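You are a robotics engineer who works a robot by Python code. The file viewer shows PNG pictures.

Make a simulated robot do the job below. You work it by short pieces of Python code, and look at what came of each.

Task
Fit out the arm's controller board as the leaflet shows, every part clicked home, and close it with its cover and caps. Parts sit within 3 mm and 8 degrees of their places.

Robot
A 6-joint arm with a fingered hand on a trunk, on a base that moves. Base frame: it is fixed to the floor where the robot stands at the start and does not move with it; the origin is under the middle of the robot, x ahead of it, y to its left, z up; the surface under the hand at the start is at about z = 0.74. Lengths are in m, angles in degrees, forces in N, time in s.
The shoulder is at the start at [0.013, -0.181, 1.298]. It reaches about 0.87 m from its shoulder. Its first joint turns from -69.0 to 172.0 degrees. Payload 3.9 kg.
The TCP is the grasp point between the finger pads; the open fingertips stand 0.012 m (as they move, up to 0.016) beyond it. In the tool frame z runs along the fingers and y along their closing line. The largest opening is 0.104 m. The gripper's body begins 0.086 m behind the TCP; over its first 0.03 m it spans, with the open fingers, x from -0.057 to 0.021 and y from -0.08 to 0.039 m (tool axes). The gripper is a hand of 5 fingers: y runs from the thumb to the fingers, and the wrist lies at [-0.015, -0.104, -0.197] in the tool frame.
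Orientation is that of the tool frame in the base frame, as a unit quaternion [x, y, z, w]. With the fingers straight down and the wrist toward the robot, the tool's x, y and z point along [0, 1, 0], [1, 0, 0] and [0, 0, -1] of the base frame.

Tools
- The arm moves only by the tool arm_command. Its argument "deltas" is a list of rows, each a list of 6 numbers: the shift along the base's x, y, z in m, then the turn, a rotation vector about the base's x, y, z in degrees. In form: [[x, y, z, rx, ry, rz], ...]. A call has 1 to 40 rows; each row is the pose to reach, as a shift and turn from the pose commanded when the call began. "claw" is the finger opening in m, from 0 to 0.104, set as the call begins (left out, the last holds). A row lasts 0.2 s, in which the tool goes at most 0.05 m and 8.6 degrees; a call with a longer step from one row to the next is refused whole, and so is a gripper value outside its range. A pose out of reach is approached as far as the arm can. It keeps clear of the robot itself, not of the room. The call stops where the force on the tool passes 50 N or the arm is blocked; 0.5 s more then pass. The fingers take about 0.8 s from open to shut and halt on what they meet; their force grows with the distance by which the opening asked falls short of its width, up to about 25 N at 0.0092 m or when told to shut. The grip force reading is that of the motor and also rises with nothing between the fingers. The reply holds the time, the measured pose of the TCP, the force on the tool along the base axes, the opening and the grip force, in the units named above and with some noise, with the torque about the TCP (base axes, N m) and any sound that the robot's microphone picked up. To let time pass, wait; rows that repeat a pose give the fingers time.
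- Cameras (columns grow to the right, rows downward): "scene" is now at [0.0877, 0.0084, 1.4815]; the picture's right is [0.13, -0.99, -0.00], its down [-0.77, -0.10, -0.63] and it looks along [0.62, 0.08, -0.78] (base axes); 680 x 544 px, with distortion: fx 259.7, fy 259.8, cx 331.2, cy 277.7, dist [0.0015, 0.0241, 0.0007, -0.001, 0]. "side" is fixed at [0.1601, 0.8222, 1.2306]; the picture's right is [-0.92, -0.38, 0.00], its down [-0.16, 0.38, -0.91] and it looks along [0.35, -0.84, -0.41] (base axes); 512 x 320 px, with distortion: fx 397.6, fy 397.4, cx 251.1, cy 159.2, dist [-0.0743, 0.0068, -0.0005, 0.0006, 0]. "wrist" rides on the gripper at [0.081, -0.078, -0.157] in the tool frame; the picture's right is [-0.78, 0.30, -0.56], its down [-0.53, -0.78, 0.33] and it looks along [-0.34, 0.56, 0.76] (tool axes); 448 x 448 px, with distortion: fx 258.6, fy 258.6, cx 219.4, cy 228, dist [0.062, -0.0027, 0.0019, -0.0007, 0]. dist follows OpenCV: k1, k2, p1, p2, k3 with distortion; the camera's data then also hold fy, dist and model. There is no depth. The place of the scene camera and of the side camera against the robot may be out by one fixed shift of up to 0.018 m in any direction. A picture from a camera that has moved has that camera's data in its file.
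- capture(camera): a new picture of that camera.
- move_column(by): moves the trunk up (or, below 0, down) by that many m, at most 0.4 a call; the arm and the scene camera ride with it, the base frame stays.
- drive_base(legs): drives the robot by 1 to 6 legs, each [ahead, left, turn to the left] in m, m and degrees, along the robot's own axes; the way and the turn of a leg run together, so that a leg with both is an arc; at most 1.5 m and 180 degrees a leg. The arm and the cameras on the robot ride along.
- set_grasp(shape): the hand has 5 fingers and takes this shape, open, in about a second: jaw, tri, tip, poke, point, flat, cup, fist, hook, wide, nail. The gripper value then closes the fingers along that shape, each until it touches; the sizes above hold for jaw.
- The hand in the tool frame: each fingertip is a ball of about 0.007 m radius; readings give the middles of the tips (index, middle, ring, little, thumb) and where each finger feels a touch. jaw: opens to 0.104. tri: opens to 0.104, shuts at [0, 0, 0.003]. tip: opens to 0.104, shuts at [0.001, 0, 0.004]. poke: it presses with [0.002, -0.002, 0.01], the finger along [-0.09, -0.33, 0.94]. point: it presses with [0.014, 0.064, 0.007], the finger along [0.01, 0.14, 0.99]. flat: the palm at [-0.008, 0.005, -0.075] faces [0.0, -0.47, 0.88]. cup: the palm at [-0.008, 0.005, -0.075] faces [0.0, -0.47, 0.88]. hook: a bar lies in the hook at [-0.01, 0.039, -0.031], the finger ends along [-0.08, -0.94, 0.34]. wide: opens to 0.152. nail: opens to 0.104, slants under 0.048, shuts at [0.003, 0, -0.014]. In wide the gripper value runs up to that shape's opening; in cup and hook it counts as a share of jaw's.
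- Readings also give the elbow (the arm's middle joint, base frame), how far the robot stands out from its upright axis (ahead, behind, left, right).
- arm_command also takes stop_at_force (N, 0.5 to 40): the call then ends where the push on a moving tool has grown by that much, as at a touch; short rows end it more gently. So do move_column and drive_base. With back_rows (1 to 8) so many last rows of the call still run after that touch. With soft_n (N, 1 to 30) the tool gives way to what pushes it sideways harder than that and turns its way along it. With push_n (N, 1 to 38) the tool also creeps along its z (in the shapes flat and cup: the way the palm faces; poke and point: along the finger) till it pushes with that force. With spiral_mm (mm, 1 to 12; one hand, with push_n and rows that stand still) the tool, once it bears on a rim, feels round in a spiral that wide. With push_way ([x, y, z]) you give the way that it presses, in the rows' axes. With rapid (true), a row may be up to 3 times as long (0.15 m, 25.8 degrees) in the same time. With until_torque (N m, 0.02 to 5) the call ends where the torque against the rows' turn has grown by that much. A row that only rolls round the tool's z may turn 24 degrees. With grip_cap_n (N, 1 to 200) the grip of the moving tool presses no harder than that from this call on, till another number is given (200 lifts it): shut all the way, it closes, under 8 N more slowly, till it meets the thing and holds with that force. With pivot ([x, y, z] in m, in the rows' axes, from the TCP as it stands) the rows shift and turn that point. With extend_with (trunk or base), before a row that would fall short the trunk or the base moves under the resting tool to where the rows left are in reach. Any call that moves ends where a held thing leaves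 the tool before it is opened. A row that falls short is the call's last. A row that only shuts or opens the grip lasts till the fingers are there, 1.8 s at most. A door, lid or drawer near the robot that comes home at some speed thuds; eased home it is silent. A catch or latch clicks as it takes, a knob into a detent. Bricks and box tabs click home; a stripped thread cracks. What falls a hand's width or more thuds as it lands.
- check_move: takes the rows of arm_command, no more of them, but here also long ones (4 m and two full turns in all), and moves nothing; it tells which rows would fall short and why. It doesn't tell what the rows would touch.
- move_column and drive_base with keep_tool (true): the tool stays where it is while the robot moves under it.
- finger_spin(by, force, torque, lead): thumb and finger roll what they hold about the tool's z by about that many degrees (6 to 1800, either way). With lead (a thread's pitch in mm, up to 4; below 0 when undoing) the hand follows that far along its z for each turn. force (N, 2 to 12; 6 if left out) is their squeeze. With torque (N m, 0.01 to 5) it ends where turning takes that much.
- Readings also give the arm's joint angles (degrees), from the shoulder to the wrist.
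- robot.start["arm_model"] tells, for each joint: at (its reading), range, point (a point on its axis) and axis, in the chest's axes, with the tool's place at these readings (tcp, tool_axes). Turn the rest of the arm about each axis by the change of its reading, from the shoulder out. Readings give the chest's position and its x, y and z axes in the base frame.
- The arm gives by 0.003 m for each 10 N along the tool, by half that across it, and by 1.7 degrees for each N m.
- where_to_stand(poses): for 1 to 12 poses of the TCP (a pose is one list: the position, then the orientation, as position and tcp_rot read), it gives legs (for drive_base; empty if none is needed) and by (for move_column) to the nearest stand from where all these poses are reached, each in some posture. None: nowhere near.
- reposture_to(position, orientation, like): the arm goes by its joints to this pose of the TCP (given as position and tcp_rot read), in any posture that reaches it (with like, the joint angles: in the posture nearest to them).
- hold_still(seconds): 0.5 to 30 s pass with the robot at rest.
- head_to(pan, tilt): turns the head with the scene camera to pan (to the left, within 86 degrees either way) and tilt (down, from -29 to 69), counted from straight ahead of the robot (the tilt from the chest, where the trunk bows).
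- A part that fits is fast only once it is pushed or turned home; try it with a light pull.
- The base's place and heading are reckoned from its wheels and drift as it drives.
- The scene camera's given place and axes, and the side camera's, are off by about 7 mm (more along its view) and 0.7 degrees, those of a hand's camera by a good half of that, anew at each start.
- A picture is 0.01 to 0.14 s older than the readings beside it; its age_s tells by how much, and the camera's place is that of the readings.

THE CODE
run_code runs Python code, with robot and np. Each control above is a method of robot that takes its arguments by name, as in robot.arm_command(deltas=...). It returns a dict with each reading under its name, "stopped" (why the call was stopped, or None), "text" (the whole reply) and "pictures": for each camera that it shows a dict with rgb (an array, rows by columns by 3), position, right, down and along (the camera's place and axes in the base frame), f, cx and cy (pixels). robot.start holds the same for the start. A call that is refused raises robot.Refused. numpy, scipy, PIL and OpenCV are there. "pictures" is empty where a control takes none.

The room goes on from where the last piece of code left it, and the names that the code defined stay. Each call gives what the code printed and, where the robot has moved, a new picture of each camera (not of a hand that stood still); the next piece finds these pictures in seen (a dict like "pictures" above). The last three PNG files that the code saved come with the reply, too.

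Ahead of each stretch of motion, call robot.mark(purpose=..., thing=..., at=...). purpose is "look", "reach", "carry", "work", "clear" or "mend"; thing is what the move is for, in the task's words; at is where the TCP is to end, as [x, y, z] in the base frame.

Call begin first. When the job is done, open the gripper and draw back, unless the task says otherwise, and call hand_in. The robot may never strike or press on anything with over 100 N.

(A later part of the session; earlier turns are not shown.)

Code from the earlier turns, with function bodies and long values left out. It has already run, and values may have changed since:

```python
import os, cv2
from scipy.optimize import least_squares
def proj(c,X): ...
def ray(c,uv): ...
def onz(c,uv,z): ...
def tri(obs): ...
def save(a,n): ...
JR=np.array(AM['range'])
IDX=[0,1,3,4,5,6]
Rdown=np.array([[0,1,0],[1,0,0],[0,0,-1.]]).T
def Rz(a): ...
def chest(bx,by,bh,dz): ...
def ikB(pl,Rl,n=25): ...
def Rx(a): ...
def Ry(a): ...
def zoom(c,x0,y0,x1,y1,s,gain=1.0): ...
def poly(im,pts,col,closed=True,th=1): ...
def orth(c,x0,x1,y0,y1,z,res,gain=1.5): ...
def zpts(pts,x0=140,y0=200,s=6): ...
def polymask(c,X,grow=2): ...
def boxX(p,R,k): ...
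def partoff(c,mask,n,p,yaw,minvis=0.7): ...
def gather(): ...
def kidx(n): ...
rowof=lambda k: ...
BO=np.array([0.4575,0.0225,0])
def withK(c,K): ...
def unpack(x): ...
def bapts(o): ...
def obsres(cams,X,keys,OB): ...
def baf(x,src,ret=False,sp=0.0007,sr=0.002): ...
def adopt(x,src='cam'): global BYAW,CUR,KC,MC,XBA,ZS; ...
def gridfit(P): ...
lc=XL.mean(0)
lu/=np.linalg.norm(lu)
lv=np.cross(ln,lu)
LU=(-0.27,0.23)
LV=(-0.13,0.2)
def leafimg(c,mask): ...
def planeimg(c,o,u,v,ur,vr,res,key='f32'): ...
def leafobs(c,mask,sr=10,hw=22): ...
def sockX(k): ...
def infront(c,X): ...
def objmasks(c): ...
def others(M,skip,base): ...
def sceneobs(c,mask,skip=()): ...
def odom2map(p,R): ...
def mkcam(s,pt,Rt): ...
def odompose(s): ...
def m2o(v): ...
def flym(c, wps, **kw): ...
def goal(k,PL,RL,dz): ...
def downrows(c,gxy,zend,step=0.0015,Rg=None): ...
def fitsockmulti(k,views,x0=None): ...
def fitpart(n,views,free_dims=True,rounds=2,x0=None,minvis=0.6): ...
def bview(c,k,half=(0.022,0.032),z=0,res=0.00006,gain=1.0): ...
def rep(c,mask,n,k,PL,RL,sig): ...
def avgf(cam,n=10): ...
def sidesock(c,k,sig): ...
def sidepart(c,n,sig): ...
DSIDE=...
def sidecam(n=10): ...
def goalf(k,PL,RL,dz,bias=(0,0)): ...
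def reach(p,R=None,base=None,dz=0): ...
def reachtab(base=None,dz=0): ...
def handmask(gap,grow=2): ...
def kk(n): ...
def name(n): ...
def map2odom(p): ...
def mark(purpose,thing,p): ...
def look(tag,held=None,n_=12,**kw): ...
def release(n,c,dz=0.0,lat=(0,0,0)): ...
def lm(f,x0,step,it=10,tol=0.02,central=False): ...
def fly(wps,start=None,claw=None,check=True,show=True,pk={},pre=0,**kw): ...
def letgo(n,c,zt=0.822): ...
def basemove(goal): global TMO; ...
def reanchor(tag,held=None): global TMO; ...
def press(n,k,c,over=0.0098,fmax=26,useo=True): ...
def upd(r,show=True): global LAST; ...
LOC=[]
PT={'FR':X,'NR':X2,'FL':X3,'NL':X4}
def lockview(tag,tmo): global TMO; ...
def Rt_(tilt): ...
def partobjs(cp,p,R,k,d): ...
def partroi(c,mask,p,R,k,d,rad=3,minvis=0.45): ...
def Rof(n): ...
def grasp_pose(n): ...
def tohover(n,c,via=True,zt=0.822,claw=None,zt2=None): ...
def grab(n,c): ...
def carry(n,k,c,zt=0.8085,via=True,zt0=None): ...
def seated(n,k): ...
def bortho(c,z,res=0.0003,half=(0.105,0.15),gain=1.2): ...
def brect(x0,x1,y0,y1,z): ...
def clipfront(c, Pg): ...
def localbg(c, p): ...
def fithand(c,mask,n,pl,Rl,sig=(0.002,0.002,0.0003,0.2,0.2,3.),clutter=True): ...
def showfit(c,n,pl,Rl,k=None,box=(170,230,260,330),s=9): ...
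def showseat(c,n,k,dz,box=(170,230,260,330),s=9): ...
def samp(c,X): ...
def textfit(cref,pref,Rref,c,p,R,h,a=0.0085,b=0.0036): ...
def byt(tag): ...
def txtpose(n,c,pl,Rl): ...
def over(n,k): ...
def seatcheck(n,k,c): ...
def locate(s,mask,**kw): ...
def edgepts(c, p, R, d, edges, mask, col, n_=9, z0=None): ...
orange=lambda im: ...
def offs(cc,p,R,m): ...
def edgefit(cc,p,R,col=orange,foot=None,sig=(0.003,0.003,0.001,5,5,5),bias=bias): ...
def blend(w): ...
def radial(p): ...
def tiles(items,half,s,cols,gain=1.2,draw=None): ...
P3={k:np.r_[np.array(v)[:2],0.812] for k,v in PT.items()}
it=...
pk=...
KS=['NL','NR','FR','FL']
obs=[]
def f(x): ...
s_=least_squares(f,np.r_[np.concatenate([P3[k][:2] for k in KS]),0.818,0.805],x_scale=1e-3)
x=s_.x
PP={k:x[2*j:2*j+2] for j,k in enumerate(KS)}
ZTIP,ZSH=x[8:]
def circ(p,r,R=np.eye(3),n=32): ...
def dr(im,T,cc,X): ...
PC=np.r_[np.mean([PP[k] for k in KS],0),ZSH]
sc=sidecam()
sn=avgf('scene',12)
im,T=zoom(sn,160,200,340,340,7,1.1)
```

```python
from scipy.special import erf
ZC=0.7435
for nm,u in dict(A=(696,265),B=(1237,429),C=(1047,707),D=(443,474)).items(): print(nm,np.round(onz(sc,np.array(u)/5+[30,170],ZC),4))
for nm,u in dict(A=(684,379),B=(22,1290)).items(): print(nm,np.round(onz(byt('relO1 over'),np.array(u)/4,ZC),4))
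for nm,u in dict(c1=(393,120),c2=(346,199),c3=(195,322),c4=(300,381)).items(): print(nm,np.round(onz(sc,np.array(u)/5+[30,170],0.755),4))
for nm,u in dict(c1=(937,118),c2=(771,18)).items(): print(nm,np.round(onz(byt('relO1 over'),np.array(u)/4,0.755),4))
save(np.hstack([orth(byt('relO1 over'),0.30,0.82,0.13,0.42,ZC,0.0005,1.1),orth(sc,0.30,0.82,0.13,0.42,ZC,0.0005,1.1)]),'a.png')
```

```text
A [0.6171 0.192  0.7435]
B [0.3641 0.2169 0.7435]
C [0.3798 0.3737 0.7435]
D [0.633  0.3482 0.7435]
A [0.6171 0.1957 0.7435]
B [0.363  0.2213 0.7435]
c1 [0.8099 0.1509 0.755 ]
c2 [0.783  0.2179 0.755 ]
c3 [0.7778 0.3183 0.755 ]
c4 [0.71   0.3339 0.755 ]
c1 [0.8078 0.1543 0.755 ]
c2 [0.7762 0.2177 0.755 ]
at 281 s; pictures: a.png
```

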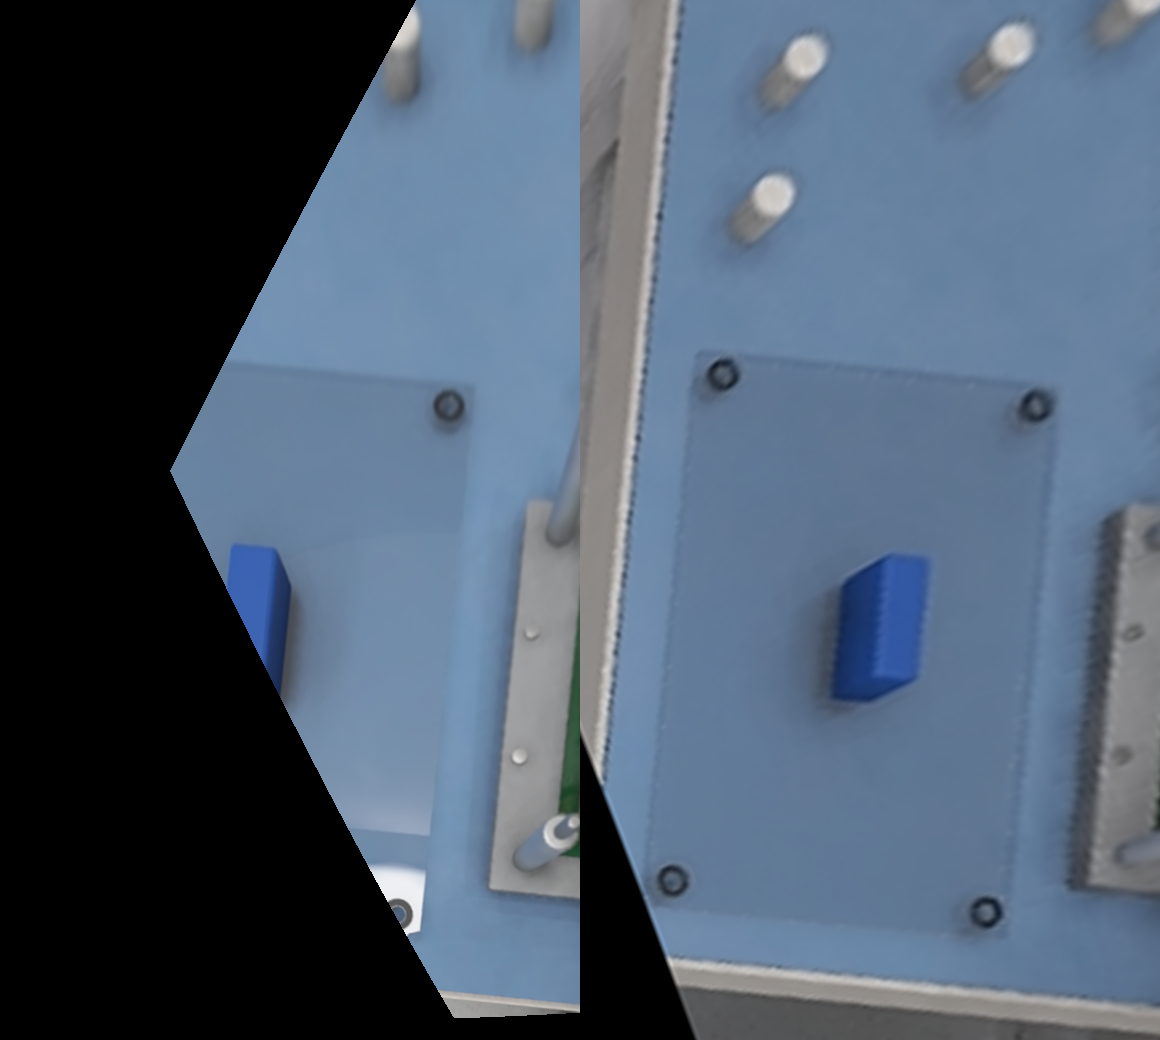

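```python
def ringobs(cc,X,R=np.eye(3),ri=0.0042,ro=0.0078,free=False,ext=0.0105,mask=None):
    u=proj(cc,X); pts=proj(cc,circ(X,ext,R)); H,W=cc['f32'].shape[:2]
    if not(2<u[0]<W-3 and 2<u[1]<H-3) or (X-cc['position'])@cc['along']<0.03: return None
    m=np.zeros((H,W),np.uint8); cv2.fillPoly(m,[np.int32(np.round(pts))],1); m=cv2.dilate(m,np.ones((3,3),np.uint8))
    if mask is not None: m[mask]=0
    yy,xx=np.nonzero(m)
    if len(xx)<20: return None
    I=cc['f32'][yy,xx].mean(1); o=np.array([(a,b) for a in (-.33,0,.33) for b in (-.33,0,.33)])
    D=ray(cc,(np.stack([xx,yy],1)[:,None]+o[None]*1.6).reshape(-1,2).astype(float)); n=R[:,2]; P_=cc['position']+D*(((X-cc['position'])@n)/(D@n))[:,None]; L=((P_-X)@R)[:,:2]
    px=np.linalg.norm(X-cc['position'])/cc['f']*0.45
    def f(x):
        r=np.linalg.norm(L-x[:2],axis=1); a,b=(x[2],x[3]) if free else (ri,ro)
        inn=(0.5-0.5*erf((r-a)/px)).reshape(-1,9).mean(1); out=(0.5+0.5*erf((r-b)/px)).reshape(-1,9).mean(1)
        A=np.stack([inn,out,1-inn-out],1); w=np.linalg.lstsq(A,I,rcond=None)[0]; f.w=w; return A@w-I
    best=min([(a,b) for a in np.arange(-0.004,0.0041,0.002) for b in np.arange(-0.004,0.0041,0.002)],key=lambda x:(f(np.r_[x,ri,ro])**2).sum()+(1e9 if f.w[2]>f.w[1] else 0))
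    s=least_squares(f,np.r_[best,ri,ro] if free else np.array(best),x_scale=1e-3,diff_step=None,loss='soft_l1',f_scale=8); f(s.x)
    return proj(cc,X+R@[s.x[0],s.x[1],0]),s.x,np.sqrt(np.mean(s.fun**2)),f.w
HL=np.array([[0.12585,-0.0778,0],[-0.12585,-0.0778,0],[-0.12585,0.0778,0],[0.12585,0.0778,0]])
cv_=np.array([0.4965,0.2845,0.747,-5.7])
sc['tag']='side'
for it_ in range(2):
    ob=[]
    for cc in [byt(t) for t in ('relO1 over','relO1 pressed','relW over','relW pressed','fusY over')]+[sc]:
        for j in range(4):
            o=ringobs(cc,cv_[:3]+Rz(cv_[3])@HL[j],free=True)
            if o is not None and o[3][2]<o[3][1]-20:
                ob.append((cc,j,o[0]))
                if it_: print(cc['tag'],j,np.round(o[1]*1000,2),round(o[2],1),np.round(o[3]))
    f=lambda x:np.concatenate([(proj(cc,x[:3]+Rz(x[3])@HL[j])-u)*(0.4 if cc is sc else 1) for cc,j,u in ob]); cv_=least_squares(f,cv_,x_scale=[1e-3]*3+[1],loss='soft_l1',f_scale=0.3).x; print(np.round(cv_,4),np.round(f(cv_),2))
```

```text
[ 0.4962  0.286   0.746  -5.8818] [ 0.12  0.07  0.22 -0.35  0.1  -0.02 -0.17  0.27 -0.14 -0.12 -0.08  0.02  0.16  0.06 -0.08  0.14 -0.09 -0.    0.25 -0.05]
relO1 over 0 [0.04 0.14 4.35 8.02] 9.3 [ 81. 110.  56.]
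relO1 over 1 [-0.19  0.    5.11  7.81] 7.3 [100. 236.  81.]
relO1 pressed 0 [-0.01  0.09  4.28  8.08] 10.1 [ 73. 108.  56.]
relW over 0 [ 0.16 -0.07  4.55  8.01] 10.0 [ 80. 109.  57.]
relW pressed 0 [ 0.19 -0.01  4.5   7.96] 9.5 [ 77. 108.  55.]
side 0 [ 1.09 -0.13  4.96  7.24] 8.2 [ 93. 106.  -8.]
side 1 [-0.03 -1.16  4.93  7.37] 7.5 [ 98. 104.  -7.]
side 2 [-0.32 -0.12  5.25  7.53] 7.2 [ 84. 109.  22.]
side 3 [0.87 0.72 5.82 7.17] 8.2 [ 80. 108. -49.]
[ 0.496   0.286   0.7462 -5.873 ] [ 0.11  0.05  0.01 -0.03  0.08 -0.01 -0.13 -0.04 -0.09 -0.01  0.19  0.03 -0.04  0.12 -0.04 -0.02  0.28 -0.07]
at 281 s; pictures: none, as the robot has not moved
```

```python
CV=cv_.copy()
print(JR,IDX); print(robot.start['arm_model'])
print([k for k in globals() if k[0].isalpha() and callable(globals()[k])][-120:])
```

```text
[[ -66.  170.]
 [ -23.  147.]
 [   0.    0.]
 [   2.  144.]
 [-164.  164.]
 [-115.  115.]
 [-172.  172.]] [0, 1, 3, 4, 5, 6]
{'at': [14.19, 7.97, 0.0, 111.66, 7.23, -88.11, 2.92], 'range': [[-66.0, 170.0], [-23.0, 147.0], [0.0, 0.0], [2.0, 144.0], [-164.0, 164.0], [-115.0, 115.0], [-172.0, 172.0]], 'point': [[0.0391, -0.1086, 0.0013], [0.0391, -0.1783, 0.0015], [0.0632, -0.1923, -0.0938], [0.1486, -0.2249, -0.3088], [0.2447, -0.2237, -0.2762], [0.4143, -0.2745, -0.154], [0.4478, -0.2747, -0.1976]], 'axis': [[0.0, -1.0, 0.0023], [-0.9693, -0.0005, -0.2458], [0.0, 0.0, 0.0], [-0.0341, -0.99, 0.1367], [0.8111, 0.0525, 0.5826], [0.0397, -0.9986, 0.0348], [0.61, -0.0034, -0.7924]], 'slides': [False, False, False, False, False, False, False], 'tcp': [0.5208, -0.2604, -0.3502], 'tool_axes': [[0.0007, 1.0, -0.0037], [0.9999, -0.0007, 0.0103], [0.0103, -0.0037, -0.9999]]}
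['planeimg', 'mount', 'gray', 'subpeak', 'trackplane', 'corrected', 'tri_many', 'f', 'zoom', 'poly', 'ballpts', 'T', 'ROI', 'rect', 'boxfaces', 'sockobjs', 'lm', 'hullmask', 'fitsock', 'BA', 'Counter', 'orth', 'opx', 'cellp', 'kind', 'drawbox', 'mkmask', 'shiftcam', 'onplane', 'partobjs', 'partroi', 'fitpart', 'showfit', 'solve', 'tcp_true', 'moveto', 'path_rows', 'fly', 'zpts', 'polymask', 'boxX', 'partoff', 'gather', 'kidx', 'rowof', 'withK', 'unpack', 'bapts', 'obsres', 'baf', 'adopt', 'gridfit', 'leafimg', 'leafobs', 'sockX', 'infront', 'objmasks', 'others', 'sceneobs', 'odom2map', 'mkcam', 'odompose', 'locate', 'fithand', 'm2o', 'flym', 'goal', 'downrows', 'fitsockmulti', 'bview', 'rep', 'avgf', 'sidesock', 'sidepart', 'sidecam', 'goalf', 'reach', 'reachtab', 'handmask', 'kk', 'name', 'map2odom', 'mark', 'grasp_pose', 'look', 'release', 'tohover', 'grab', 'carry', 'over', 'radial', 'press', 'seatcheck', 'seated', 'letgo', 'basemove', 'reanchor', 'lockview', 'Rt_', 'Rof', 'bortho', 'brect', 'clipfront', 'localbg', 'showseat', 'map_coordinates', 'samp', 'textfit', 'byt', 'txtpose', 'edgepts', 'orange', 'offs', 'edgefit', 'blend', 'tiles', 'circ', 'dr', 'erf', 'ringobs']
at 281 s; pictures: none, as the robot has not moved
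```

```python
im,T=zoom(sn,40,170,300,400,5,1.2); save(im,'a.png')
im,T=zoom(sc,0,40,300,280,5,1.2); save(im,'b.png')
im,T=zoom(byt('relO1 pressed'),160,0,340,160,7,1.0); save(im,'c.png')
print(DSIDE)
```

```text
[ 0.0003 -0.0201 -0.0101  0.0055  0.0035 -0.0356]
at 281 s; pictures: a.png, b.png, c.png
```

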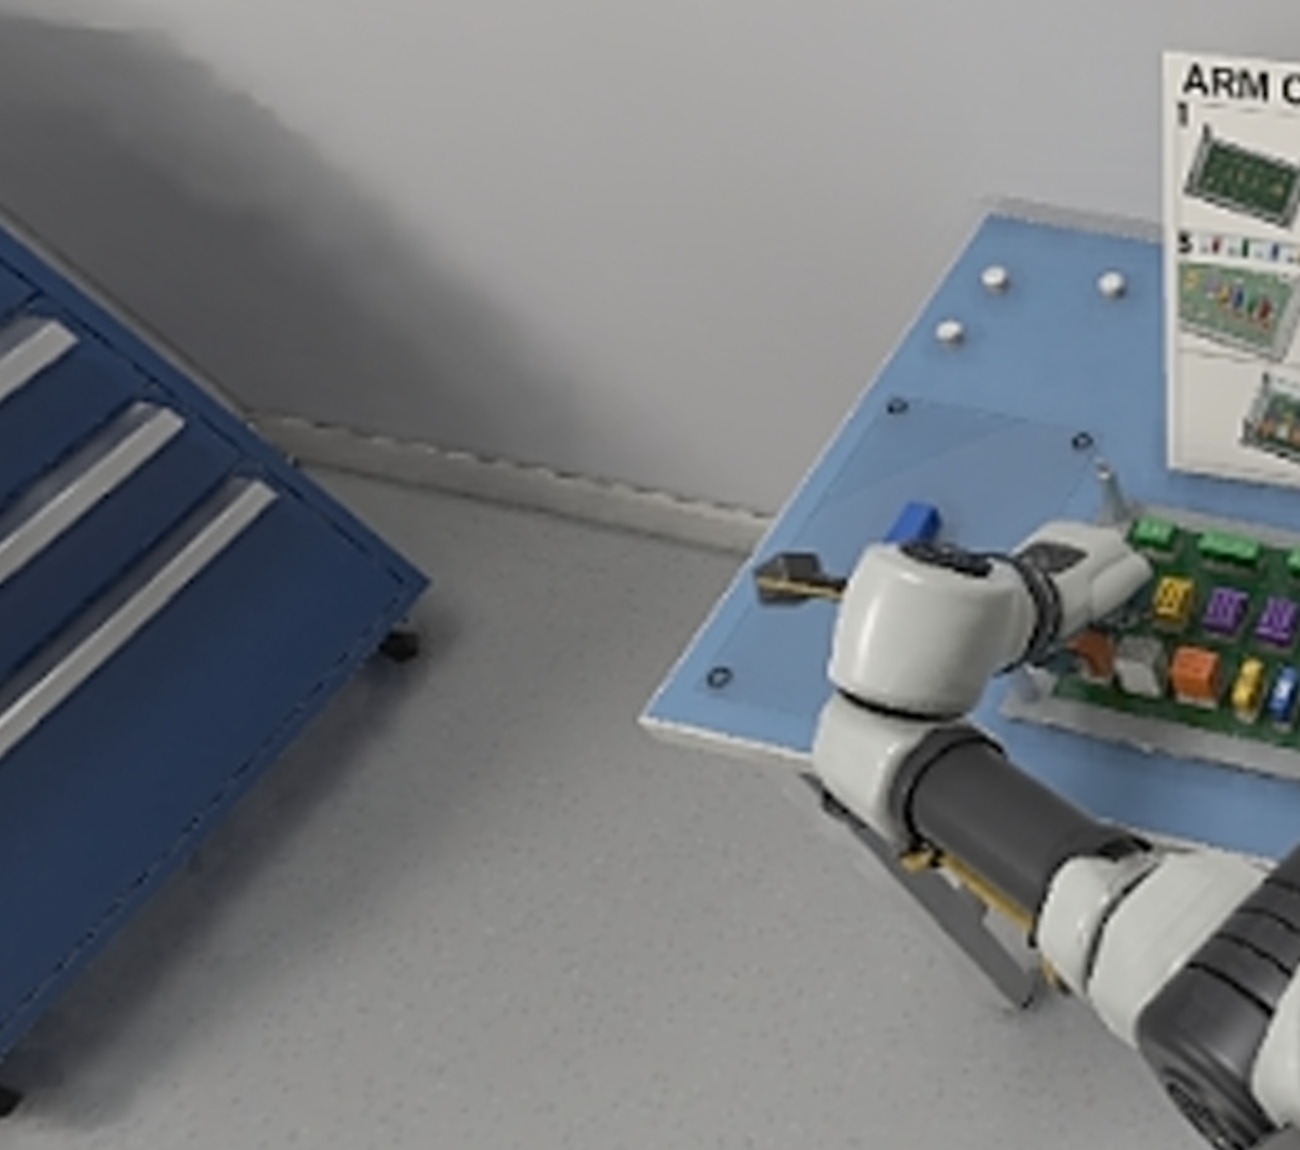

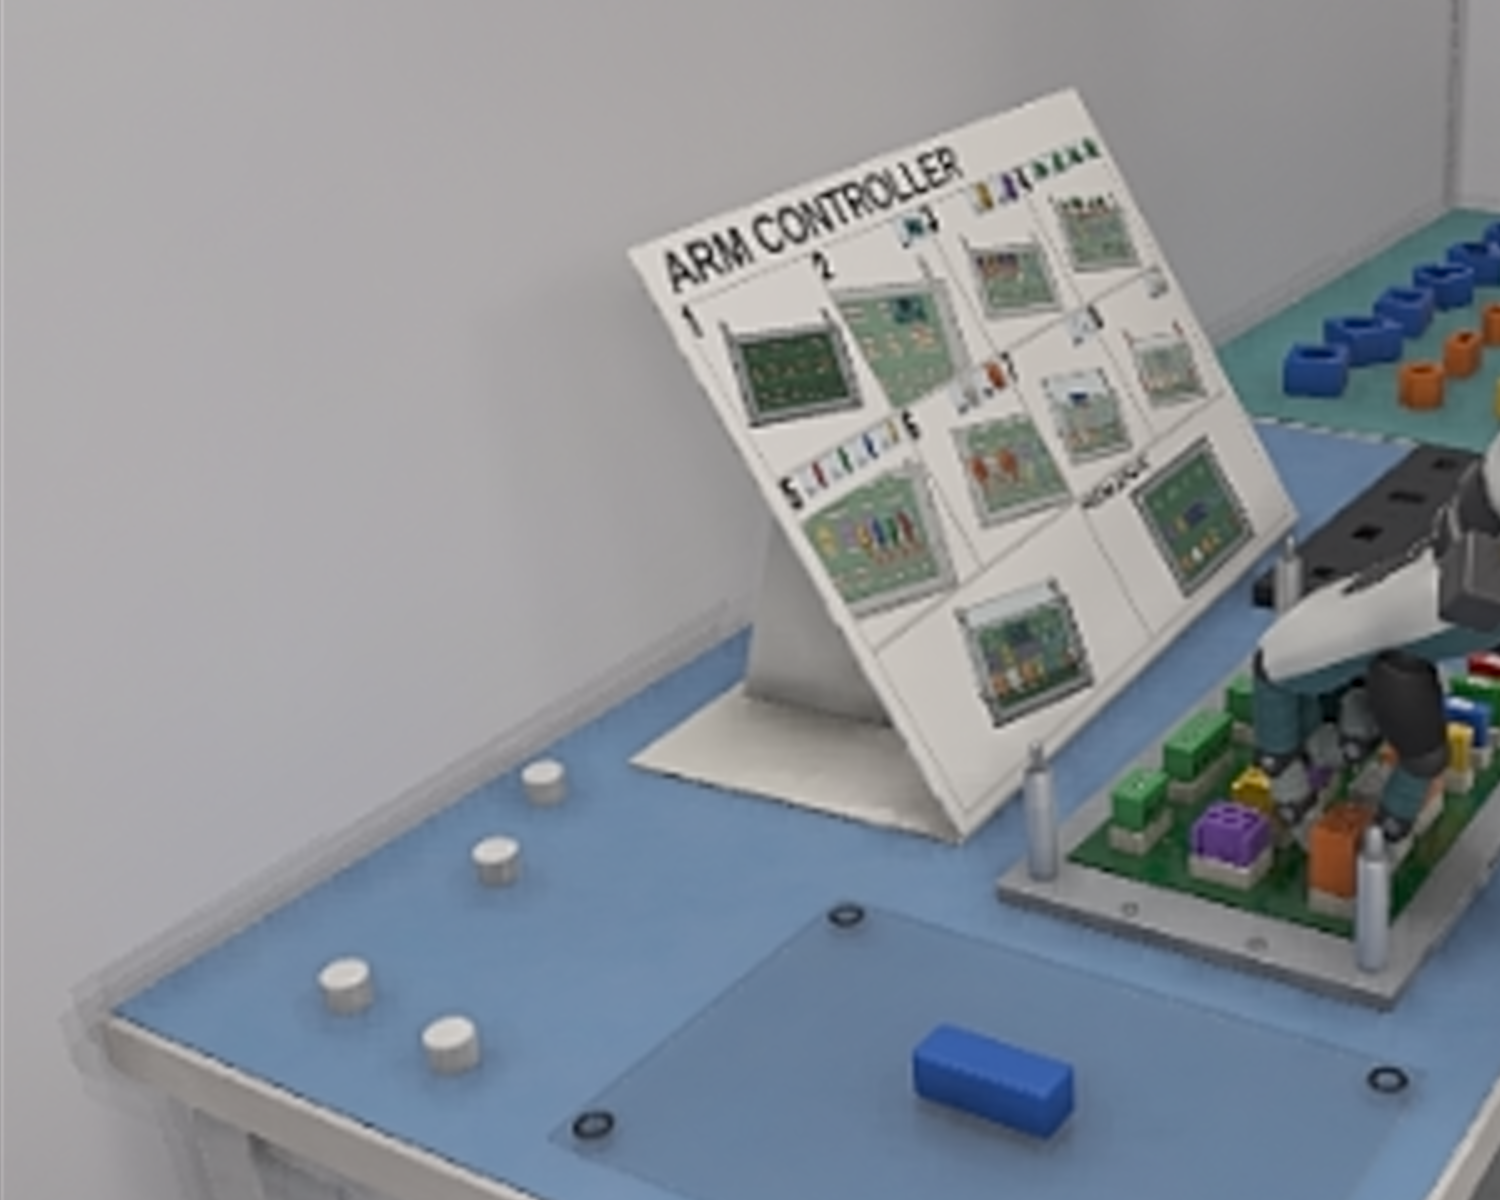

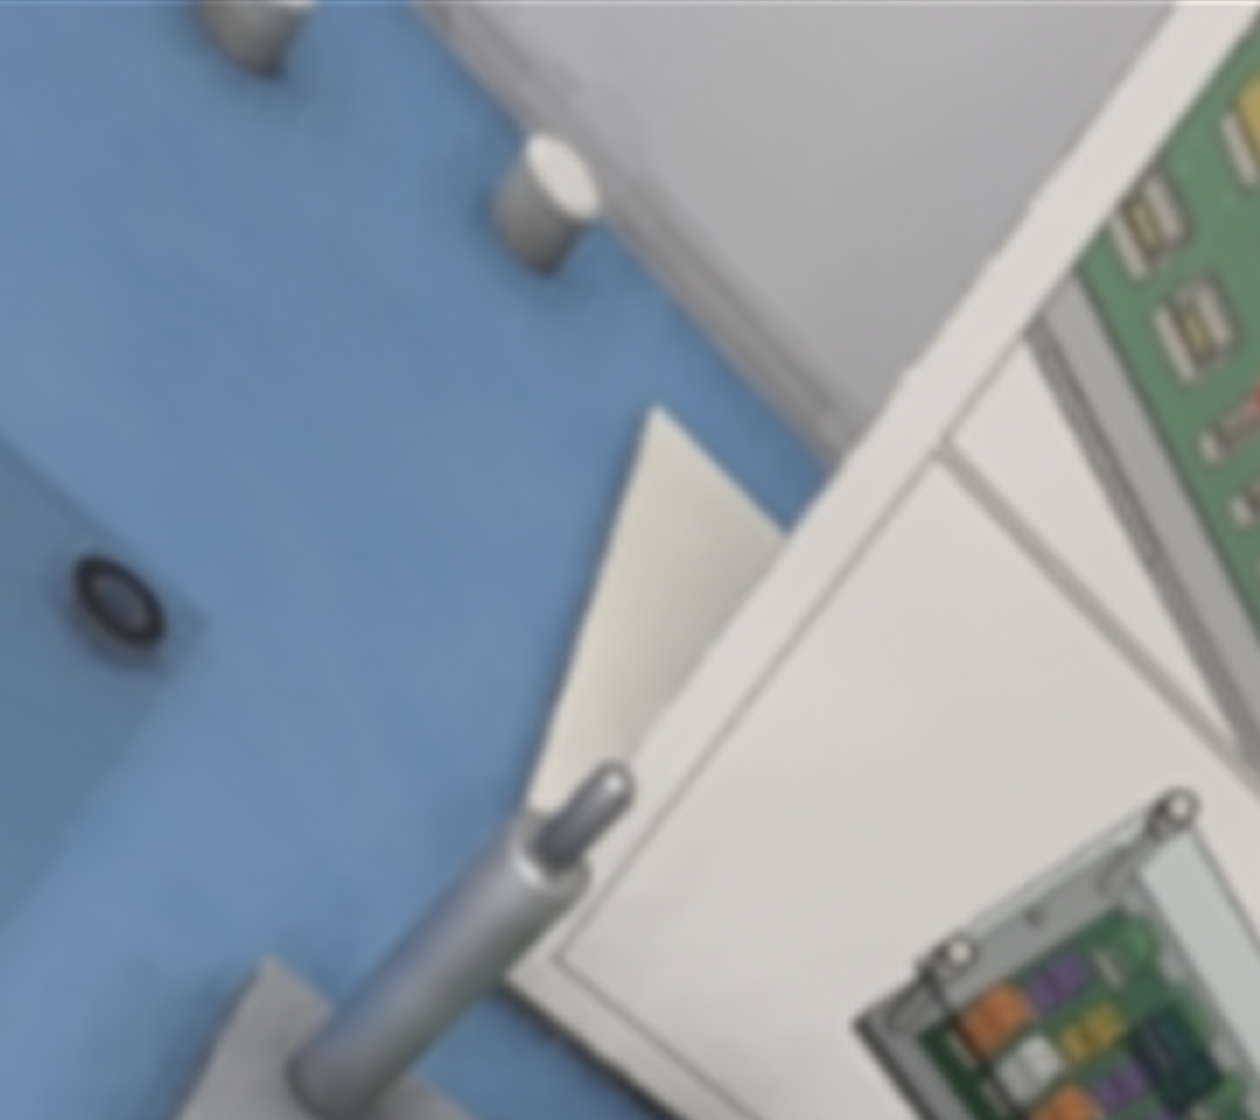

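```python
S_=lambda u:np.array(u)/5+[0,40]; N_=lambda u:np.array(u)/5+[40,170]; W_=lambda u:np.array(u)/7+[160,0]; wp=byt('relO1 pressed')
print('floor/wall',[np.round(onz(sn,N_(u),0),3) for u in [(320,470),(520,510),(740,552)]])
print('table back scene',[np.round(onz(sn,N_(u),0.742),3) for u in [(988,213),(1160,243)]],'side',[np.round(onz(sc,S_(u),0.742),3) for u in [(110,1013),(745,628)]],'wrist',[np.round(onz(wp,W_(u),0.742),3) for u in [(410,0),(835,475)]])
print('table front',[np.round(onz(sn,N_(u),0.742),3) for u in [(641,720),(812,755),(1270,858)]])
print('leaf top left',tri([(sc,S_((627,252))),(sn,N_((1163,52)))]))
print('leaf bot left',tri([(sc,S_((962,842))),(wp,W_((505,975)))]))
print('foot corner',tri([(sc,S_((630,764))),(wp,W_((657,402)))]))
print('strut',onz(sc,S_((745,692)),0.745),onz(sc,S_((885,722)),0.745))
print('c1 top',tri([(sc,S_((543,770))),(wp,W_((563,177))),(byt('relO1 over'),np.array((937,118))/4)]))
print('c2 top',tri([(sc,S_((496,849))),(byt('relO1 over'),np.array((771,18))/4)]))
print(lc,lu,lv,LU,LV)
```

```text
floor/wall [array([0.968, 1.666, 0.   ]), array([ 0.94 ,  1.342, -0.   ]), array([0.914, 0.994, 0.   ])]
table back scene [array([0.854, 0.378, 0.742]), array([0.837, 0.213, 0.742])] side [array([0.864, 0.365, 0.742]), array([ 0.825, -0.043,  0.742])] wrist [array([0.848, 0.194, 0.742]), array([0.835, 0.06 , 0.742])]
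table front [array([0.327, 0.427, 0.742]), array([0.318, 0.303, 0.742]), array([ 0.291, -0.013,  0.742])]
leaf top left (array([0.7345, 0.1309, 1.0106]), [array([0.5, 0.7]), array([-0.1, -0.5])])
leaf bot left (array([0.6012, 0.1161, 0.7421]), [array([-0.2, -0.6]), array([-1. ,  0.9])])
foot corner (array([0.787 , 0.115 , 0.7451]), [array([-0.1, -0.4]), array([-0.5,  0.4])])
strut [0.7762 0.0293 0.745 ] [0.6894 0.0324 0.745 ]
c1 top (array([0.8072, 0.1538, 0.7559]), [array([0.1, 0.4]), array([ 0. , -0.4]), array([ 0.6, -0.1])])
c2 top (array([0.7833, 0.2175, 0.7532]), [array([0.2, 0.6]), array([ 0.8, -0.8])])
[ 0.6402 -0.1495  0.8441] [-0.0439 -0.999   0.    ] [ 0.5025 -0.0221  0.8643] (-0.27, 0.23) (-0.13, 0.2)
at 281 s; pictures: none, as the robot has not moved
```

```python
import time
ZTB=0.742
CAP={'c1':np.array([0.8072,0.1538]),'c2':np.array([0.782,0.2177]),'c3':np.array([0.777,0.320]),'c4':np.array([0.709,0.336])}
def Rh(yaw,lean=0,pitch=0): return Rz(yaw)@Rx(-lean)@Ry(-pitch)@Rdown   # lean>0: wrist to the hand's left
def margins(st,poses,n=22):
    cp,cR=chest(*st); pl=np.array([(p-cp)@cR for p,R in poses]); Rl=np.array([cR.T@R for p,R in poses])
    q,e,P,sv=ikB(pl,Rl,n); lim=np.minimum(q-JR[IDX,0],JR[IDX,1]-q)
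    bb=(np.interp(P[:,2,0],[0.08,0.13,0.22,0.29],[-0.165,-0.154,-0.125,-0.11])-P[:,2,1])*1000+9
    m=np.minimum.reduce([lim.min(1),bb*0.6,(q[:,2]-12),(np.abs(q[:,4])-10)]); m[e>1]=-50; return m,q,bb,sv
P3_=lambda p,z:np.array([p[0],p[1],z])
TASK={}
TASK['covpick']=[[(P3_(CV,z),Rh(y)) for z in (0.757,0.85)] for y in (84.1,-95.9)]
TASK['covplace']=[[(P3_(PC,z),Rh(-5.8)) for z in (0.815,0.86)]]
TASK['c1']=[[(P3_(CAP['c1'],z),Rh(y,-10)) for z in (0.753,0.79)] for y in (-50,-60)]
for k in ('c2','c3','c4'): TASK[k]=[[(P3_(CAP[k],z),Rh(y)) for z in (0.753,0.80)] for y in (-45,-25,-5,15)]
for k in KS: TASK[k]=[[(P3_(PP[k],z),Rh(y)) for z in (0.81,0.86)] for y in (-45,-25,-5,15,35)]
flat=[p for k in TASK for alt in TASK[k] for p in alt]
def evalst(st):
    m=margins(st,flat)[0].reshape(-1,2).min(1); out={}; i=0
    for k in TASK: n=len(TASK[k]); out[k]=(m[i:i+n].max(),int(m[i:i+n].argmax())); i+=n
    return out
t0=time.time(); res=[]
for bh in (0,15,30,45,60,75):
    for by in (0.1,0.2,0.3,0.4,0.5):
        for dx in (0,-0.06):
            for dz in (0.04,-0.05,-0.13,-0.2,-0.28):
                st=(0.1*by-0.005+dx,by,bh,dz); res.append((st,evalst(st)))
print(time.time()-t0)
def best(keys,n=6):
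    for st,o in sorted(res,key=lambda r:-min(r[1][k][0] for k in keys))[:n]: print(np.round(st,2),{k:(int(o[k][0]),o[k][1]) for k in o})
print('all'); best(list(TASK)); print('cover'); best(['covpick','covplace']); print('caps'); best(['c1','c2','c3','c4']+KS)
```

```text
20.480388641357422
all
[0.02 0.3  0.   0.04] {'covpick': (-19, 0), 'covplace': (29, 0), 'c1': (-50, 0), 'c2': (-50, 0), 'c3': (-50, 0), 'c4': (-50, 0), 'NL': (-10, 4), 'NR': (31, 0), 'FR': (46, 4), 'FL': (21, 4)}
[ 0.02  0.3   0.   -0.05] {'covpick': (-26, 0), 'covplace': (23, 0), 'c1': (-50, 0), 'c2': (-50, 0), 'c3': (-50, 0), 'c4': (-50, 0), 'NL': (-20, 4), 'NR': (16, 0), 'FR': (45, 3), 'FL': (20, 4)}
[ 0.02  0.3   0.   -0.13] {'covpick': (-29, 0), 'covplace': (15, 0), 'c1': (-50, 0), 'c2': (-50, 0), 'c3': (-50, 0), 'c4': (-50, 0), 'NL': (-25, 4), 'NR': (5, 0), 'FR': (37, 3), 'FL': (13, 4)}
[ 0.02  0.3   0.   -0.2 ] {'covpick': (-28, 0), 'covplace': (1, 0), 'c1': (-50, 0), 'c2': (-50, 0), 'c3': (-50, 0), 'c4': (-34, 3), 'NL': (-24, 4), 'NR': (-50, 0), 'FR': (30, 3), 'FL': (3, 4)}
[ 0.02  0.3   0.   -0.28] {'covpick': (-29, 0), 'covplace': (-13, 0), 'c1': (-50, 0), 'c2': (-50, 0), 'c3': (-50, 0), 'c4': (-37, 3), 'NL': (-30, 4), 'NR': (-50, 0), 'FR': (19, 3), 'FL': (-3, 3)}
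[-0.04  0.3   0.    0.04] {'covpick': (-50, 0), 'covplace': (28, 0), 'c1': (-50, 0), 'c2': (-50, 0), 'c3': (-50, 0), 'c4': (-50, 0), 'NL': (-6, 4), 'NR': (45, 4), 'FR': (41, 3), 'FL': (21, 4)}
cover
[-0.04  0.2  30.    0.04] {'covpick': (29, 0), 'covplace': (31, 0), 'c1': (-50, 0), 'c2': (-50, 0), 'c3': (-50, 0), 'c4': (-50, 0), 'NL': (23, 4), 'NR': (23, 0), 'FR': (44, 1), 'FL': (41, 4)}
[-0.05  0.1  45.    0.04] {'covpick': (34, 0), 'covplace': (29, 0), 'c1': (-50, 0), 'c2': (-50, 0), 'c3': (-50, 0), 'c4': (-50, 0), 'NL': (25, 4), 'NR': (19, 0), 'FR': (32, 0), 'FL': (42, 4)}
[-0.02  0.4  15.    0.04] {'covpick': (26, 0), 'covplace': (32, 0), 'c1': (-50, 0), 'c2': (-50, 0), 'c3': (-50, 0), 'c4': (-50, 0), 'NL': (28, 1), 'NR': (6, 4), 'FR': (38, 0), 'FL': (46, 4)}
[ 0.04  0.4  15.    0.04] {'covpick': (26, 0), 'covplace': (25, 0), 'c1': (-50, 0), 'c2': (-50, 0), 'c3': (-50, 0), 'c4': (-50, 0), 'NL': (21, 1), 'NR': (-50, 0), 'FR': (40, 0), 'FL': (43, 4)}
[-0.04  0.3  15.    0.04] {'covpick': (25, 0), 'covplace': (38, 0), 'c1': (-50, 0), 'c2': (-50, 0), 'c3': (-50, 0), 'c4': (-50, 0), 'NL': (26, 3), 'NR': (32, 0), 'FR': (47, 0), 'FL': (37, 4)}
[ 0.02  0.3  15.    0.04] {'covpick': (23, 0), 'covplace': (28, 0), 'c1': (-50, 0), 'c2': (-50, 0), 'c3': (-50, 0), 'c4': (-50, 0), 'NL': (17, 4), 'NR': (19, 0), 'FR': (45, 0), 'FL': (38, 4)}
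caps
[ 0.02  0.2   0.   -0.2 ] {'covpick': (-73, 0), 'covplace': (-42, 0), 'c1': (-50, 0), 'c2': (-50, 0), 'c3': (-50, 0), 'c4': (-50, 0), 'NL': (-50, 0), 'NR': (-5, 0), 'FR': (15, 4), 'FL': (-35, 4)}
[ 0.02  0.2   0.   -0.28] {'covpick': (-73, 0), 'covplace': (-33, 0), 'c1': (-50, 0), 'c2': (-50, 0), 'c3': (-50, 0), 'c4': (-50, 0), 'NL': (-50, 0), 'NR': (-19, 0), 'FR': (6, 4), 'FL': (-33, 4)}
[0.02 0.3  0.   0.04] {'covpick': (-19, 0), 'covplace': (29, 0), 'c1': (-50, 0), 'c2': (-50, 0), 'c3': (-50, 0), 'c4': (-50, 0), 'NL': (-10, 4), 'NR': (31, 0), 'FR': (46, 4), 'FL': (21, 4)}
[ 0.02  0.3   0.   -0.05] {'covpick': (-26, 0), 'covplace': (23, 0), 'c1': (-50, 0), 'c2': (-50, 0), 'c3': (-50, 0), 'c4': (-50, 0), 'NL': (-20, 4), 'NR': (16, 0), 'FR': (45, 3), 'FL': (20, 4)}
[ 0.02  0.3   0.   -0.13] {'covpick': (-29, 0), 'covplace': (15, 0), 'c1': (-50, 0), 'c2': (-50, 0), 'c3': (-50, 0), 'c4': (-50, 0), 'NL': (-25, 4), 'NR': (5, 0), 'FR': (37, 3), 'FL': (13, 4)}
[ 0.02  0.3   0.   -0.2 ] {'covpick': (-28, 0), 'covplace': (1, 0), 'c1': (-50, 0), 'c2': (-50, 0), 'c3': (-50, 0), 'c4': (-34, 3), 'NL': (-24, 4), 'NR': (-50, 0), 'FR': (30, 3), 'FL': (3, 4)}
at 281 s; pictures: none, as the robot has not moved
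```

```python
for k in ('c1','c2','c3','c4'): print(k); best([k],3)
print('c2-4+posts'); best(['c2','c3','c4']+KS,4)
print('c2-4+left posts'); best(['c2','c3','c4','FL','FR'],4)
for st in [(0.02,0.3,45,-0.2),(0.02,0.3,60,-0.2),(0.02,0.2,60,-0.2)]:
    m,q,bb,sv=margins(st,[(P3_(CAP['c1'],0.753),Rh(-50,-10)),(P3_(CAP['c2'],0.753),Rh(-5)),(P3_(CAP['c3'],0.753),Rh(-5)),(P3_(CAP['c4'],0.753),Rh(-5))],40); print(st,np.round(m),np.round(bb)); print(np.round(q))
```

```text
c1
[ 0.05  0.5  45.   -0.13] {'covpick': (-50, 0), 'covplace': (-50, 0), 'c1': (46, 1), 'c2': (40, 0), 'c3': (44, 2), 'c4': (38, 1), 'NL': (-50, 0), 'NR': (-50, 0), 'FR': (-50, 0), 'FL': (-50, 0)}
[ 0.02  0.3  60.   -0.05] {'covpick': (-28, 1), 'covplace': (-50, 0), 'c1': (44, 0), 'c2': (49, 1), 'c3': (45, 2), 'c4': (44, 2), 'NL': (-6, 0), 'NR': (-50, 0), 'FR': (-50, 0), 'FL': (-50, 0)}
[ 0.04  0.4  45.   -0.13] {'covpick': (-39, 1), 'covplace': (-50, 0), 'c1': (43, 0), 'c2': (45, 2), 'c3': (47, 3), 'c4': (41, 3), 'NL': (-50, 0), 'NR': (-50, 0), 'FR': (-50, 0), 'FL': (-50, 0)}
c2
[-0.04  0.2  60.   -0.2 ] {'covpick': (-43, 1), 'covplace': (-50, 0), 'c1': (33, 0), 'c2': (49, 3), 'c3': (43, 3), 'c4': (35, 3), 'NL': (-50, 0), 'NR': (-50, 0), 'FR': (-50, 0), 'FL': (-50, 0)}
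[ 0.02  0.3  60.   -0.05] {'covpick': (-28, 1), 'covplace': (-50, 0), 'c1': (44, 0), 'c2': (49, 1), 'c3': (45, 2), 'c4': (44, 2), 'NL': (-6, 0), 'NR': (-50, 0), 'FR': (-50, 0), 'FL': (-50, 0)}
[ 0.04  0.4  30.   -0.13] {'covpick': (-23, 1), 'covplace': (-50, 0), 'c1': (31, 0), 'c2': (48, 3), 'c3': (44, 3), 'c4': (38, 3), 'NL': (-50, 0), 'NR': (-50, 0), 'FR': (-50, 0), 'FL': (-50, 0)}
c3
[-0.04  0.3  60.   -0.2 ] {'covpick': (-26, 1), 'covplace': (-50, 0), 'c1': (30, 0), 'c2': (37, 1), 'c3': (49, 3), 'c4': (36, 2), 'NL': (-50, 0), 'NR': (-50, 0), 'FR': (-50, 0), 'FL': (-50, 0)}
[ 0.01  0.1  75.   -0.13] {'covpick': (-42, 1), 'covplace': (-50, 0), 'c1': (35, 0), 'c2': (32, 1), 'c3': (48, 3), 'c4': (43, 3), 'NL': (-12, 2), 'NR': (-50, 0), 'FR': (-50, 0), 'FL': (-50, 0)}
[ 0.05  0.5  45.   -0.05] {'covpick': (-50, 0), 'covplace': (-50, 0), 'c1': (25, 0), 'c2': (40, 0), 'c3': (48, 1), 'c4': (43, 1), 'NL': (-50, 0), 'NR': (-50, 0), 'FR': (-45, 3), 'FL': (-50, 0)}
c4
[-0.02  0.4  45.   -0.13] {'covpick': (-33, 1), 'covplace': (-50, 0), 'c1': (10, 0), 'c2': (41, 2), 'c3': (42, 3), 'c4': (49, 3), 'NL': (-50, 0), 'NR': (-50, 0), 'FR': (-50, 0), 'FL': (-50, 0)}
[-0.05  0.1  75.   -0.13] {'covpick': (-35, 1), 'covplace': (-50, 0), 'c1': (13, 0), 'c2': (38, 2), 'c3': (19, 3), 'c4': (48, 3), 'NL': (-50, 0), 'NR': (-50, 0), 'FR': (-50, 0), 'FL': (-50, 0)}
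[-0.04  0.2  75.   -0.05] {'covpick': (-15, 1), 'covplace': (-50, 0), 'c1': (-50, 0), 'c2': (30, 2), 'c3': (26, 3), 'c4': (48, 2), 'NL': (-50, 0), 'NR': (-50, 0), 'FR': (-50, 0), 'FL': (-50, 0)}
c2-4+posts
[ 0.02  0.2   0.   -0.2 ] {'covpick': (-73, 0), 'covplace': (-42, 0), 'c1': (-50, 0), 'c2': (-50, 0), 'c3': (-50, 0), 'c4': (-50, 0), 'NL': (-50, 0), 'NR': (-5, 0), 'FR': (15, 4), 'FL': (-35, 4)}
[ 0.02  0.2   0.   -0.28] {'covpick': (-73, 0), 'covplace': (-33, 0), 'c1': (-50, 0), 'c2': (-50, 0), 'c3': (-50, 0), 'c4': (-50, 0), 'NL': (-50, 0), 'NR': (-19, 0), 'FR': (6, 4), 'FL': (-33, 4)}
[0.02 0.3  0.   0.04] {'covpick': (-19, 0), 'covplace': (29, 0), 'c1': (-50, 0), 'c2': (-50, 0), 'c3': (-50, 0), 'c4': (-50, 0), 'NL': (-10, 4), 'NR': (31, 0), 'FR': (46, 4), 'FL': (21, 4)}
[ 0.02  0.3   0.   -0.05] {'covpick': (-26, 0), 'covplace': (23, 0), 'c1': (-50, 0), 'c2': (-50, 0), 'c3': (-50, 0), 'c4': (-50, 0), 'NL': (-20, 4), 'NR': (16, 0), 'FR': (45, 3), 'FL': (20, 4)}
c2-4+left posts
[ 0.05  0.5  15.   -0.13] {'covpick': (27, 0), 'covplace': (-50, 0), 'c1': (-50, 0), 'c2': (27, 2), 'c3': (33, 3), 'c4': (36, 3), 'NL': (-50, 0), 'NR': (-50, 0), 'FR': (24, 4), 'FL': (15, 0)}
[ 0.05  0.5   0.   -0.28] {'covpick': (-10, 0), 'covplace': (-50, 0), 'c1': (-50, 0), 'c2': (16, 2), 'c3': (20, 3), 'c4': (18, 3), 'NL': (-25, 0), 'NR': (-50, 0), 'FR': (29, 1), 'FL': (11, 4)}
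[ 0.04  0.4   0.   -0.28] {'covpick': (-19, 0), 'covplace': (-50, 0), 'c1': (-50, 0), 'c2': (12, 2), 'c3': (2, 3), 'c4': (-8, 3), 'NL': (-8, 3), 'NR': (-50, 0), 'FR': (28, 2), 'FL': (0, 0)}
[-0.05  0.1   0.    0.04] {'covpick': (-50, 0), 'covplace': (-63, 0), 'c1': (-50, 0), 'c2': (-50, 0), 'c3': (-50, 0), 'c4': (-50, 0), 'NL': (-108, 4), 'NR': (27, 4), 'FR': (27, 4), 'FL': (-35, 4)}
(0.02, 0.3, 45, -0.2) [33. 41. 37. 28.] [272. 271. 220. 193.]
[[ 26.  42.  67.   3. -82.  83.]
 [ 20.  44.  80.  17. -74.  43.]
 [ 33.  28.  72.   1. -78.  40.]
 [ 23.  25.  90.  -2. -87.  45.]]
(0.02, 0.3, 60, -0.2) [-50. -50.  42.  38.] [353. 339. 316. 339.]
[[-16.  71.  83.  38. -77. 115.]
 [-43.  96.  95.  52. -42.  96.]
 [ -2.  62.  89.  28. -73.  70.]
 [-19.  73. 106.  30. -73.  91.]]
(0.02, 0.2, 60, -0.2) [28. 43. 34. 25.] [306. 315. 256. 233.]
[[  6.  58.  78.  20. -87. 104.]
 [ -1.  62.  88.  28. -72.  69.]
 [ 25.  39.  75.   6. -81.  54.]
 [ 17.  36.  91.   3. -90.  60.]]
at 281 s; pictures: none, as the robot has not moved
```

```python
def marginsN(sts,poses,n=18):
    Pw=np.array([p for p,R in poses]); Rw_=np.array([R for p,R in poses]); pl=[];Rl=[]
    for st in sts:
        cp,cR=chest(*st); pl.append((Pw-cp)@cR); Rl.append(cR.T[None]@Rw_)
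    pl=np.concatenate(pl); Rl=np.concatenate(Rl)
    W=pl+Rl@np.array([-0.015,-0.104,-0.197]); dist=np.linalg.norm(W-[0.039,-0.178,0.0015],axis=1); ok=dist<0.645; m=np.full(len(pl),-50.)
    q,e,P,sv=ikB(pl[ok],Rl[ok],n); lim=np.minimum(q-JR[IDX,0],JR[IDX,1]-q)
    bb=(np.interp(P[:,2,0],[0.08,0.13,0.22,0.29],[-0.165,-0.154,-0.125,-0.11])-P[:,2,1])*1000+9
    mm=np.minimum.reduce([lim.min(1),bb*0.6,(q[:,2]-12),(np.abs(q[:,4])-10)]); mm[e>1]=-50; m[ok]=mm
    return m.reshape(len(sts),len(poses))
YS=[-75,-55,-35,-15,5,25,45]; LS=[-20,-10,0,15]; TK=['c1','c2','c3','c4']+KS
poses=[(P3_(CAP[k],0.76) if k in CAP else P3_(PP[k],0.825),Rh(y,l)) for k in TK for l in LS for y in YS]
BH=[15,25,35,45,55]; BY=[0.1,0.17,0.24,0.31,0.38]; DX=[-0.03,0.0,0.04]; DZ=[0.05,-0.02,-0.09,-0.16,-0.23]
STS=[(0.1*by-0.005+dx,by,bh,dz) for bh in BH for by in BY for dx in DX for dz in DZ]
t0=time.time(); MM=np.concatenate([marginsN(STS[i:i+25],poses) for i in range(0,len(STS),25)]).reshape(len(BH),len(BY),len(DX),len(DZ),len(TK),len(LS),len(YS)); print(time.time()-t0)
```

```text
22.64281988143921
at 281 s; pictures: none, as the robot has not moved
```

```python
A=MM.copy()
# c1: only yaw -55/-75 with lean <=0 ; c2: yaw <=5
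A[...,0,:,2:]=-50; A[...,0,3,:]=-50; A[...,0,2,0]=-50; A[...,1,:,5:]=-50
B=A.max(-1)   # bh,by,dx,dz,task,lean
import itertools
def score(Bs):  # Bs: task,lean for picks and places
    pk_,pl_=Bs; bestv=-99
    for perm in itertools.permutations(range(4)):
        v=min(np.minimum(pk_[i],pl_[4+perm[i]]).max() for i in range(4))
        if v>bestv: bestv,bp=v,perm
    return bestv,bp
out=[];out2=[]
for i,j,k in itertools.product(range(len(BH)),range(len(BY)),range(len(DX))):
    for a in range(len(DZ)):
        for b in range(len(DZ)):
            v,bp=score((B[i,j,k,a],B[i,j,k,b])); (out if a==b else out2).append((v,BH[i],BY[j],DX[k],DZ[a],DZ[b],bp,np.round(B[i,j,k,a,:4].max(1)),np.round(B[i,j,k,b,4:].max(1))))
for o in sorted(out,key=lambda t:-t[0])[:6]: print(o)
print()
for o in sorted(out2,key=lambda t:-t[0])[:14]: print(o)
```

```text
(np.float64(2.7965471265350104), 55, 0.17, 0.04, 0.05, 0.05, (0, 1, 3, 2), array([ 3., 25.,  3., 31.]), array([19.,  7., 12., 37.]))
(np.float64(1.6870047714228509), 25, 0.17, 0.04, -0.09, -0.09, (0, 1, 2, 3), array([ 8., 29.,  2., 20.]), array([ 3.,  3., 18., 29.]))
(np.float64(-1.326638339419901), 35, 0.17, 0.04, -0.09, -0.09, (0, 1, 2, 3), array([31., 41., 30., 34.]), array([-0., -1.,  7., 23.]))
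(np.float64(-1.4360113185550034), 55, 0.38, 0.04, 0.05, 0.05, (0, 1, 2, 3), array([26., 38., 40., 49.]), array([14., -1., -1., 20.]))
(np.float64(-2.625058363068968), 15, 0.24, 0.04, -0.09, -0.09, (0, 1, 2, 3), array([-3., 24.,  8., 16.]), array([ 5.,  5., 46., 29.]))
(np.float64(-2.690394590914863), 45, 0.38, 0.04, 0.05, 0.05, (0, 1, 2, 3), array([19., 34., 31., 43.]), array([19., -3.,  2., 29.]))

(np.float64(30.703421083928653), 15, 0.38, 0.0, -0.23, 0.05, (0, 1, 2, 3), array([33., 40., 31., 33.]), array([37., 38., 50., 50.]))
(np.float64(28.61311969522383), 25, 0.38, -0.03, -0.23, 0.05, (0, 1, 2, 3), array([34., 49., 43., 39.]), array([33., 29., 47., 52.]))
(np.float64(27.699191327931203), 25, 0.31, -0.03, -0.23, 0.05, (0, 1, 2, 3), array([28., 42., 35., 37.]), array([34., 31., 49., 52.]))
(np.float64(27.157751313112136), 35, 0.17, 0.0, -0.23, 0.05, (0, 1, 2, 3), array([37., 44., 33., 37.]), array([27., 27., 40., 46.]))
(np.float64(26.832128460124125), 25, 0.24, 0.0, -0.23, 0.05, (0, 1, 2, 3), array([32., 39., 28., 32.]), array([29., 28., 48., 52.]))
(np.float64(26.09875737671121), 15, 0.31, 0.04, -0.16, 0.05, (0, 1, 2, 3), array([27., 34., 27., 26.]), array([28., 32., 50., 48.]))
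(np.float64(26.095295547381554), 15, 0.31, 0.04, -0.23, 0.05, (0, 1, 2, 3), array([27., 35., 27., 26.]), array([28., 32., 50., 48.]))
(np.float64(25.920601829382747), 15, 0.38, 0.04, -0.09, 0.05, (0, 1, 2, 3), array([28., 37., 29., 33.]), array([32., 26., 50., 51.]))
(np.float64(25.920601829382747), 15, 0.38, 0.04, -0.16, 0.05, (0, 1, 2, 3), array([34., 42., 34., 32.]), array([32., 26., 50., 51.]))
(np.float64(25.920601829382747), 15, 0.38, 0.04, -0.23, 0.05, (0, 1, 2, 3), array([35., 40., 34., 28.]), array([32., 26., 50., 51.]))
(np.float64(25.804188998611295), 35, 0.17, 0.0, -0.16, 0.05, (0, 1, 2, 3), array([26., 43., 28., 34.]), array([27., 27., 40., 46.]))
(np.float64(25.453729273162864), 45, 0.1, 0.0, -0.23, 0.05, (0, 1, 2, 3), array([35., 47., 37., 41.]), array([27., 25., 35., 44.]))
(np.float64(25.17615494648269), 25, 0.31, 0.0, -0.16, 0.05, (0, 1, 2, 3), array([34., 44., 34., 38.]), array([30., 25., 48., 49.]))
(np.float64(25.17615494648269), 25, 0.31, 0.0, -0.23, 0.05, (0, 1, 2, 3), array([39., 44., 37., 34.]), array([30., 25., 48., 49.]))
at 281 s; pictures: none, as the robot has not moved
```

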